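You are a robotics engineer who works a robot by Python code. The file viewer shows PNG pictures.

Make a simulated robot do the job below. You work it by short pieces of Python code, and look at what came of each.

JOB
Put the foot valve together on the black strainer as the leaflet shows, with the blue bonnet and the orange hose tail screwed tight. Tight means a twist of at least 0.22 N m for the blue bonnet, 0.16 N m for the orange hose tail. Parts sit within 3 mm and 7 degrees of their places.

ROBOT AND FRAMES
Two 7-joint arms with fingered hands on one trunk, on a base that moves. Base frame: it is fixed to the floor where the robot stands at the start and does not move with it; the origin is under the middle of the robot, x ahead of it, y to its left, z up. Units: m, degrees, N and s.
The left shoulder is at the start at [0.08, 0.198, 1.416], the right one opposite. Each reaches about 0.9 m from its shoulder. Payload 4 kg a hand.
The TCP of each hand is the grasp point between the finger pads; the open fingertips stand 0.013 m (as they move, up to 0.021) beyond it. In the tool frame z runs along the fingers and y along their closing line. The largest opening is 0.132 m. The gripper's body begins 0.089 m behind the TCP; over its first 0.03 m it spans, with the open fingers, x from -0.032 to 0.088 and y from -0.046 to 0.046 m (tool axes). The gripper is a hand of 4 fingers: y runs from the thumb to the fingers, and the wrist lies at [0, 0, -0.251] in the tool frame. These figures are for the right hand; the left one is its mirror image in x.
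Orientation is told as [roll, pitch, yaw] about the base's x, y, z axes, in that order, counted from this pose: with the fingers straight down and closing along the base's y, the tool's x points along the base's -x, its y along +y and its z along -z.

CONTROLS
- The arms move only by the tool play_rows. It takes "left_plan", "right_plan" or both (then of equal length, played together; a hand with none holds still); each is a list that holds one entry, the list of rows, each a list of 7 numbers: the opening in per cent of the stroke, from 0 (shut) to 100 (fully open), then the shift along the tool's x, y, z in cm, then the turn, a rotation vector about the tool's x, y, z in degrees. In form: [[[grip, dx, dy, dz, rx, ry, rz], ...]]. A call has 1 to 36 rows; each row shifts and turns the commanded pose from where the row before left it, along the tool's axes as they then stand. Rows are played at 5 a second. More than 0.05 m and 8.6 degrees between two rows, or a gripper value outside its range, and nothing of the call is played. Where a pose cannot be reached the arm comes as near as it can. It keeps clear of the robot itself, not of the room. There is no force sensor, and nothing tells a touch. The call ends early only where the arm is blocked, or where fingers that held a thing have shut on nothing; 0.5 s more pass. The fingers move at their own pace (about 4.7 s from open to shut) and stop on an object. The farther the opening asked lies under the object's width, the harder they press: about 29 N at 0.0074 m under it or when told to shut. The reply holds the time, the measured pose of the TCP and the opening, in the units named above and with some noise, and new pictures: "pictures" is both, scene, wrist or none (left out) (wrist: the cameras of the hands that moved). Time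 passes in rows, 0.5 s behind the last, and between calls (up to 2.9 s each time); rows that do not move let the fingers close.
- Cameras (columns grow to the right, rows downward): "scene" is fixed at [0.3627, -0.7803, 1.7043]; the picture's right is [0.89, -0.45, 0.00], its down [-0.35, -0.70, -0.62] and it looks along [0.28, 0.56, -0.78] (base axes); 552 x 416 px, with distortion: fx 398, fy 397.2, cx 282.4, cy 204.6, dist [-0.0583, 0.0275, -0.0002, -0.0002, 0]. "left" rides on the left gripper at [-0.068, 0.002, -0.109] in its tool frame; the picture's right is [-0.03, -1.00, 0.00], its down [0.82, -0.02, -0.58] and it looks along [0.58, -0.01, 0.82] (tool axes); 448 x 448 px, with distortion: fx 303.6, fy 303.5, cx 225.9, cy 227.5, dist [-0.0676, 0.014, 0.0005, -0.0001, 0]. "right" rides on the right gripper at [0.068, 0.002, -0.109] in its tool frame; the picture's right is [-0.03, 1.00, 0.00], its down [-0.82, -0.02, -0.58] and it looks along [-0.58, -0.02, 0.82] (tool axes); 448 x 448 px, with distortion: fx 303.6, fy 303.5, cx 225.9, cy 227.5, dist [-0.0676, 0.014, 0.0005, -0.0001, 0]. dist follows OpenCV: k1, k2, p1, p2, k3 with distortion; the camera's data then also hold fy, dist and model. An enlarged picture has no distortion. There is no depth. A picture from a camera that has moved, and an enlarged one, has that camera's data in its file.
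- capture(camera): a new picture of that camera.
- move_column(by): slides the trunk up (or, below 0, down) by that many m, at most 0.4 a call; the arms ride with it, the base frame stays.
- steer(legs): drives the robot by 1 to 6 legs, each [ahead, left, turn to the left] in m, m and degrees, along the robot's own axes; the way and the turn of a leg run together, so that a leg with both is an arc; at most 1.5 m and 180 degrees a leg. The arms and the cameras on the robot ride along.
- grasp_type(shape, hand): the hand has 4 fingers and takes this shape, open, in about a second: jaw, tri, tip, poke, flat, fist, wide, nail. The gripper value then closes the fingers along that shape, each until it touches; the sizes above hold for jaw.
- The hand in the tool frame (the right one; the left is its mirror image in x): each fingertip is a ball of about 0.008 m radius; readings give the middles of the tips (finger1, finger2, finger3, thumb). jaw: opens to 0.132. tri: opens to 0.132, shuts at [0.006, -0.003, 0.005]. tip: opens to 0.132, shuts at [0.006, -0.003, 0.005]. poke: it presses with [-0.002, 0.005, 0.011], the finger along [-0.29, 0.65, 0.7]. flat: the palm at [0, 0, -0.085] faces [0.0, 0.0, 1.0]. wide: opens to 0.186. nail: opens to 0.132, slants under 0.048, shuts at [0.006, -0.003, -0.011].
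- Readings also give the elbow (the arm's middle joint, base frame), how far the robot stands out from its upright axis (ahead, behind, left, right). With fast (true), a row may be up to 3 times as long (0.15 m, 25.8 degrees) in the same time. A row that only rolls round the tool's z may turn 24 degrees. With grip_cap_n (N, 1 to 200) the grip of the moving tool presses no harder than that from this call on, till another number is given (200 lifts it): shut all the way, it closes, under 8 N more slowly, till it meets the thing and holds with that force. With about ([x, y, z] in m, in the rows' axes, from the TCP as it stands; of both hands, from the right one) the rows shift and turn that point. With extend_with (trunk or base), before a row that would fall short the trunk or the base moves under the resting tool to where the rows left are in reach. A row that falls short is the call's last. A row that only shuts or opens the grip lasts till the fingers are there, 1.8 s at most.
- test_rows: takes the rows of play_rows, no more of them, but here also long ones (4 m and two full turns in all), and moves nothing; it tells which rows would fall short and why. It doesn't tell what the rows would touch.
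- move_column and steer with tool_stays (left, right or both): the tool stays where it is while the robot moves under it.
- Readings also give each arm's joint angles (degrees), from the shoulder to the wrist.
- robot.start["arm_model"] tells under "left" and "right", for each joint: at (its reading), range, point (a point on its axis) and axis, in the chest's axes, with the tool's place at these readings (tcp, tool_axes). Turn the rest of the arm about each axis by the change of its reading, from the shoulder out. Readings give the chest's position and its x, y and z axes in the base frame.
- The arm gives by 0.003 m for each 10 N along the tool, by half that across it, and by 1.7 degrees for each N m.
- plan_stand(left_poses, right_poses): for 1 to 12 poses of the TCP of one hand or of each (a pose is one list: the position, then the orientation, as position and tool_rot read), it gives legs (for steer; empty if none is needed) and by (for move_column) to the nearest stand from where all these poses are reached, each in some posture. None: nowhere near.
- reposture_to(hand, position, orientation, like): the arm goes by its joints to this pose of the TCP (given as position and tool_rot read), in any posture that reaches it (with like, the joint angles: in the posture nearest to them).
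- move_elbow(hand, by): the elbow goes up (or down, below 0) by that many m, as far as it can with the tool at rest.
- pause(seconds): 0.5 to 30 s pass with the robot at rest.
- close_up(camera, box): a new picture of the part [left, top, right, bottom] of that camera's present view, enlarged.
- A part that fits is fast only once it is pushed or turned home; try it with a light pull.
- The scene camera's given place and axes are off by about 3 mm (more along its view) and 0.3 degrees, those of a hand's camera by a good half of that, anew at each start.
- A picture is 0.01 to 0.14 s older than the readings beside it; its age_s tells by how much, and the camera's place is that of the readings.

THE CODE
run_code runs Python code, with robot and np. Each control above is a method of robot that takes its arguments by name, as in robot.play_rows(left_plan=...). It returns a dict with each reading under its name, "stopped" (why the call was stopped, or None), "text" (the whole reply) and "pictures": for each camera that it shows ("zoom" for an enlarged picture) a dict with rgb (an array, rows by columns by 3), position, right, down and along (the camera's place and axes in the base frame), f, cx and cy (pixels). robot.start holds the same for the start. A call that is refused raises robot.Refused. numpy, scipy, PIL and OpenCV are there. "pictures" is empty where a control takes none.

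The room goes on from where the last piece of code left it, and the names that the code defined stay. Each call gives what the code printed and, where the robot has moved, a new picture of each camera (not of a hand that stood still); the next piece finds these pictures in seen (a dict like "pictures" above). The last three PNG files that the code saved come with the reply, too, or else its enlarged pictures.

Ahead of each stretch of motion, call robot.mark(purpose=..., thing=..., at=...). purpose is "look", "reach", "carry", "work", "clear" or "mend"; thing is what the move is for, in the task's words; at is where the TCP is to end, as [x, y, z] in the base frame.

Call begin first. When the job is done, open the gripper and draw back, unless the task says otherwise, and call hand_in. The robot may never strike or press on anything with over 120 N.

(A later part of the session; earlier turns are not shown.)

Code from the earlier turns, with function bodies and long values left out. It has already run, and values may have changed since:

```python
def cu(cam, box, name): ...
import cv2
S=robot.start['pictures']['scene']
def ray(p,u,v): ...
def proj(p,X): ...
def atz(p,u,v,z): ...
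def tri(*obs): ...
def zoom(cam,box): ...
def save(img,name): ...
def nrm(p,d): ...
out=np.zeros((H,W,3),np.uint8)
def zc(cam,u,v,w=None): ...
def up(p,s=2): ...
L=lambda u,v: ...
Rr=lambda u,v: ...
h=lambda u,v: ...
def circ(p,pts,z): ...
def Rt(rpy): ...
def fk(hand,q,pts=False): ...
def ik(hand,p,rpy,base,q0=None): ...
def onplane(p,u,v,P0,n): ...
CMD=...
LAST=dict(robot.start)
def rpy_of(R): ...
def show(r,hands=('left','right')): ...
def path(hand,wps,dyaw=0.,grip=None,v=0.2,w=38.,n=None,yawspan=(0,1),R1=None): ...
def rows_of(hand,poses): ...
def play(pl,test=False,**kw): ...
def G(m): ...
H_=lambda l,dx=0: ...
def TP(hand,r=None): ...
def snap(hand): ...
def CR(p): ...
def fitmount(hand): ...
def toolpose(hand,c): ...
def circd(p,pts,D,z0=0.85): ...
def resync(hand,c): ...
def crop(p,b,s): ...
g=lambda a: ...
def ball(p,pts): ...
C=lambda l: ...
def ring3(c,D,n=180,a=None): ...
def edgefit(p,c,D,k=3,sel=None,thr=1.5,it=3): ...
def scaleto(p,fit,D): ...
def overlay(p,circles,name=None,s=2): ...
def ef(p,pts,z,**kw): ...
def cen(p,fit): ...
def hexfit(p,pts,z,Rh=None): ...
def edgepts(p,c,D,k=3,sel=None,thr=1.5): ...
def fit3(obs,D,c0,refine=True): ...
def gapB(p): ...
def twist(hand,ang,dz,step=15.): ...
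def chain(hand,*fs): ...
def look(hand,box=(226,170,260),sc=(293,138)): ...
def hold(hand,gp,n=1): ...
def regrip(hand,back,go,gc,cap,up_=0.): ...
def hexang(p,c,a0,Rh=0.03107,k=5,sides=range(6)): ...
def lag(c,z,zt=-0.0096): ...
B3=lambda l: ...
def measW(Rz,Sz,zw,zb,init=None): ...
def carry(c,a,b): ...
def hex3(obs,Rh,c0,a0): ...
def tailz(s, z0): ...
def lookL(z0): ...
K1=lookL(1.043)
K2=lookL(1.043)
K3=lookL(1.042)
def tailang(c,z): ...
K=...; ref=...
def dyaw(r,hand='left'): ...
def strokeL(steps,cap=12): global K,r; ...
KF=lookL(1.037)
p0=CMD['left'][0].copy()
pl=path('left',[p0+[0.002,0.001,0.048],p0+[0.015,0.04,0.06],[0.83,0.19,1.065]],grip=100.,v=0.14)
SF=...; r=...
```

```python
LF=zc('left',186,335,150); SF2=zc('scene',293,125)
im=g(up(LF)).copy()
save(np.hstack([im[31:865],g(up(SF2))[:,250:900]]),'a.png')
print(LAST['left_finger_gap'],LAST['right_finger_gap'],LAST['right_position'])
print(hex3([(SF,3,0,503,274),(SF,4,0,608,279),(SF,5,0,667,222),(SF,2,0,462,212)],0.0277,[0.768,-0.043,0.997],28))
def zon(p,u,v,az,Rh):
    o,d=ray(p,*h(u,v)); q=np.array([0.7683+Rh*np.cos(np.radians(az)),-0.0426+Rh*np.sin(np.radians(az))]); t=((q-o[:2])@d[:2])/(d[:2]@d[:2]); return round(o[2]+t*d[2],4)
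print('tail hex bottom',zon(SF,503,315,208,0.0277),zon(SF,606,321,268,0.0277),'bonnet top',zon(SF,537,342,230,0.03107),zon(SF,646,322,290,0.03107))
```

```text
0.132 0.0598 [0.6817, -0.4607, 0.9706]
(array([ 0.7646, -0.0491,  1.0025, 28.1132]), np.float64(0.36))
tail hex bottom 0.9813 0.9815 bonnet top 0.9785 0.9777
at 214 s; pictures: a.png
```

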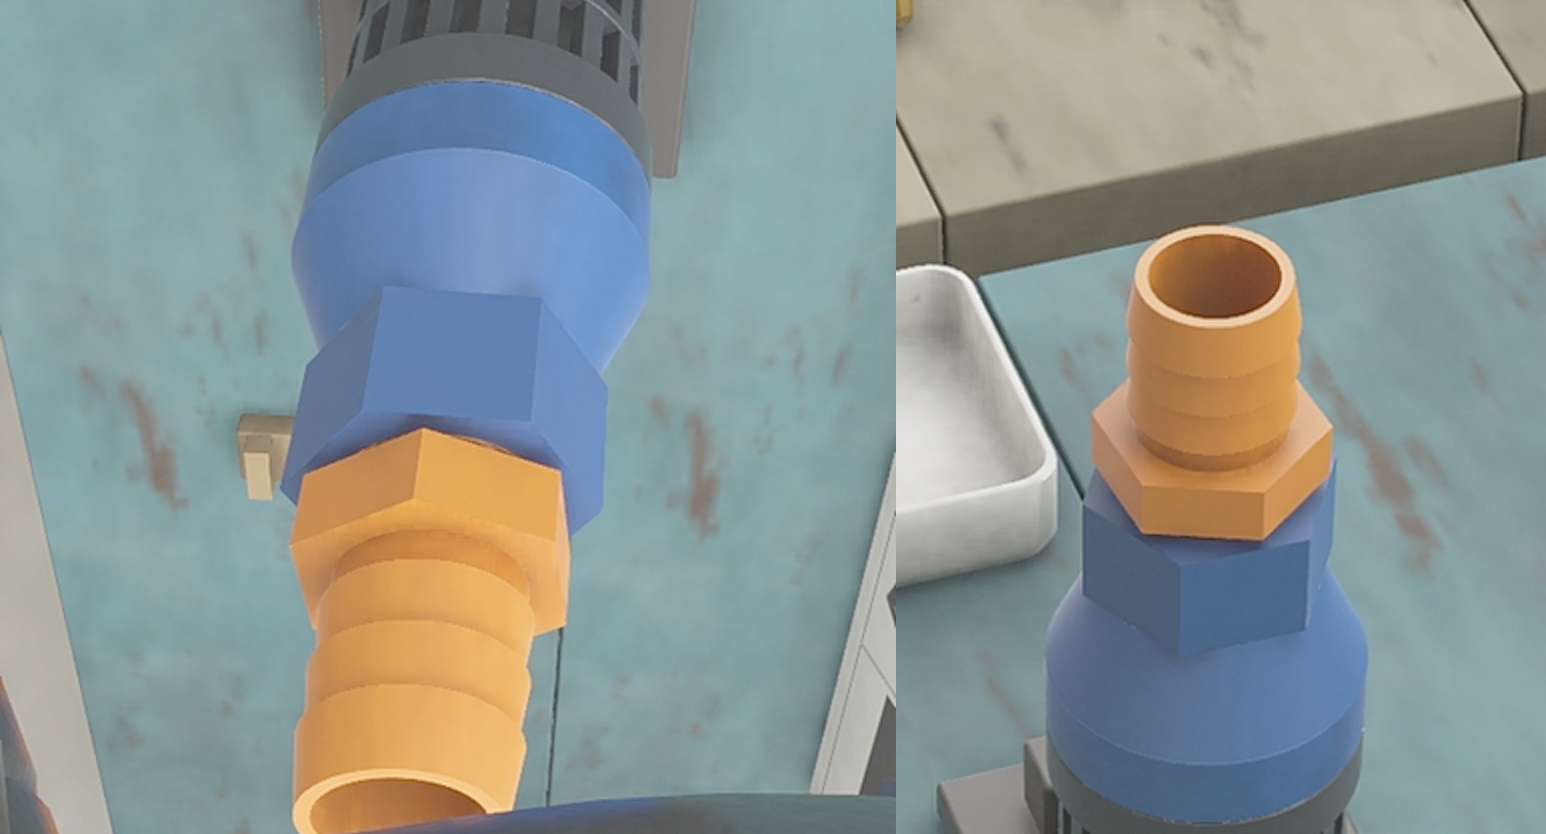

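Request:
hand_in()

```text
Handed in.
```

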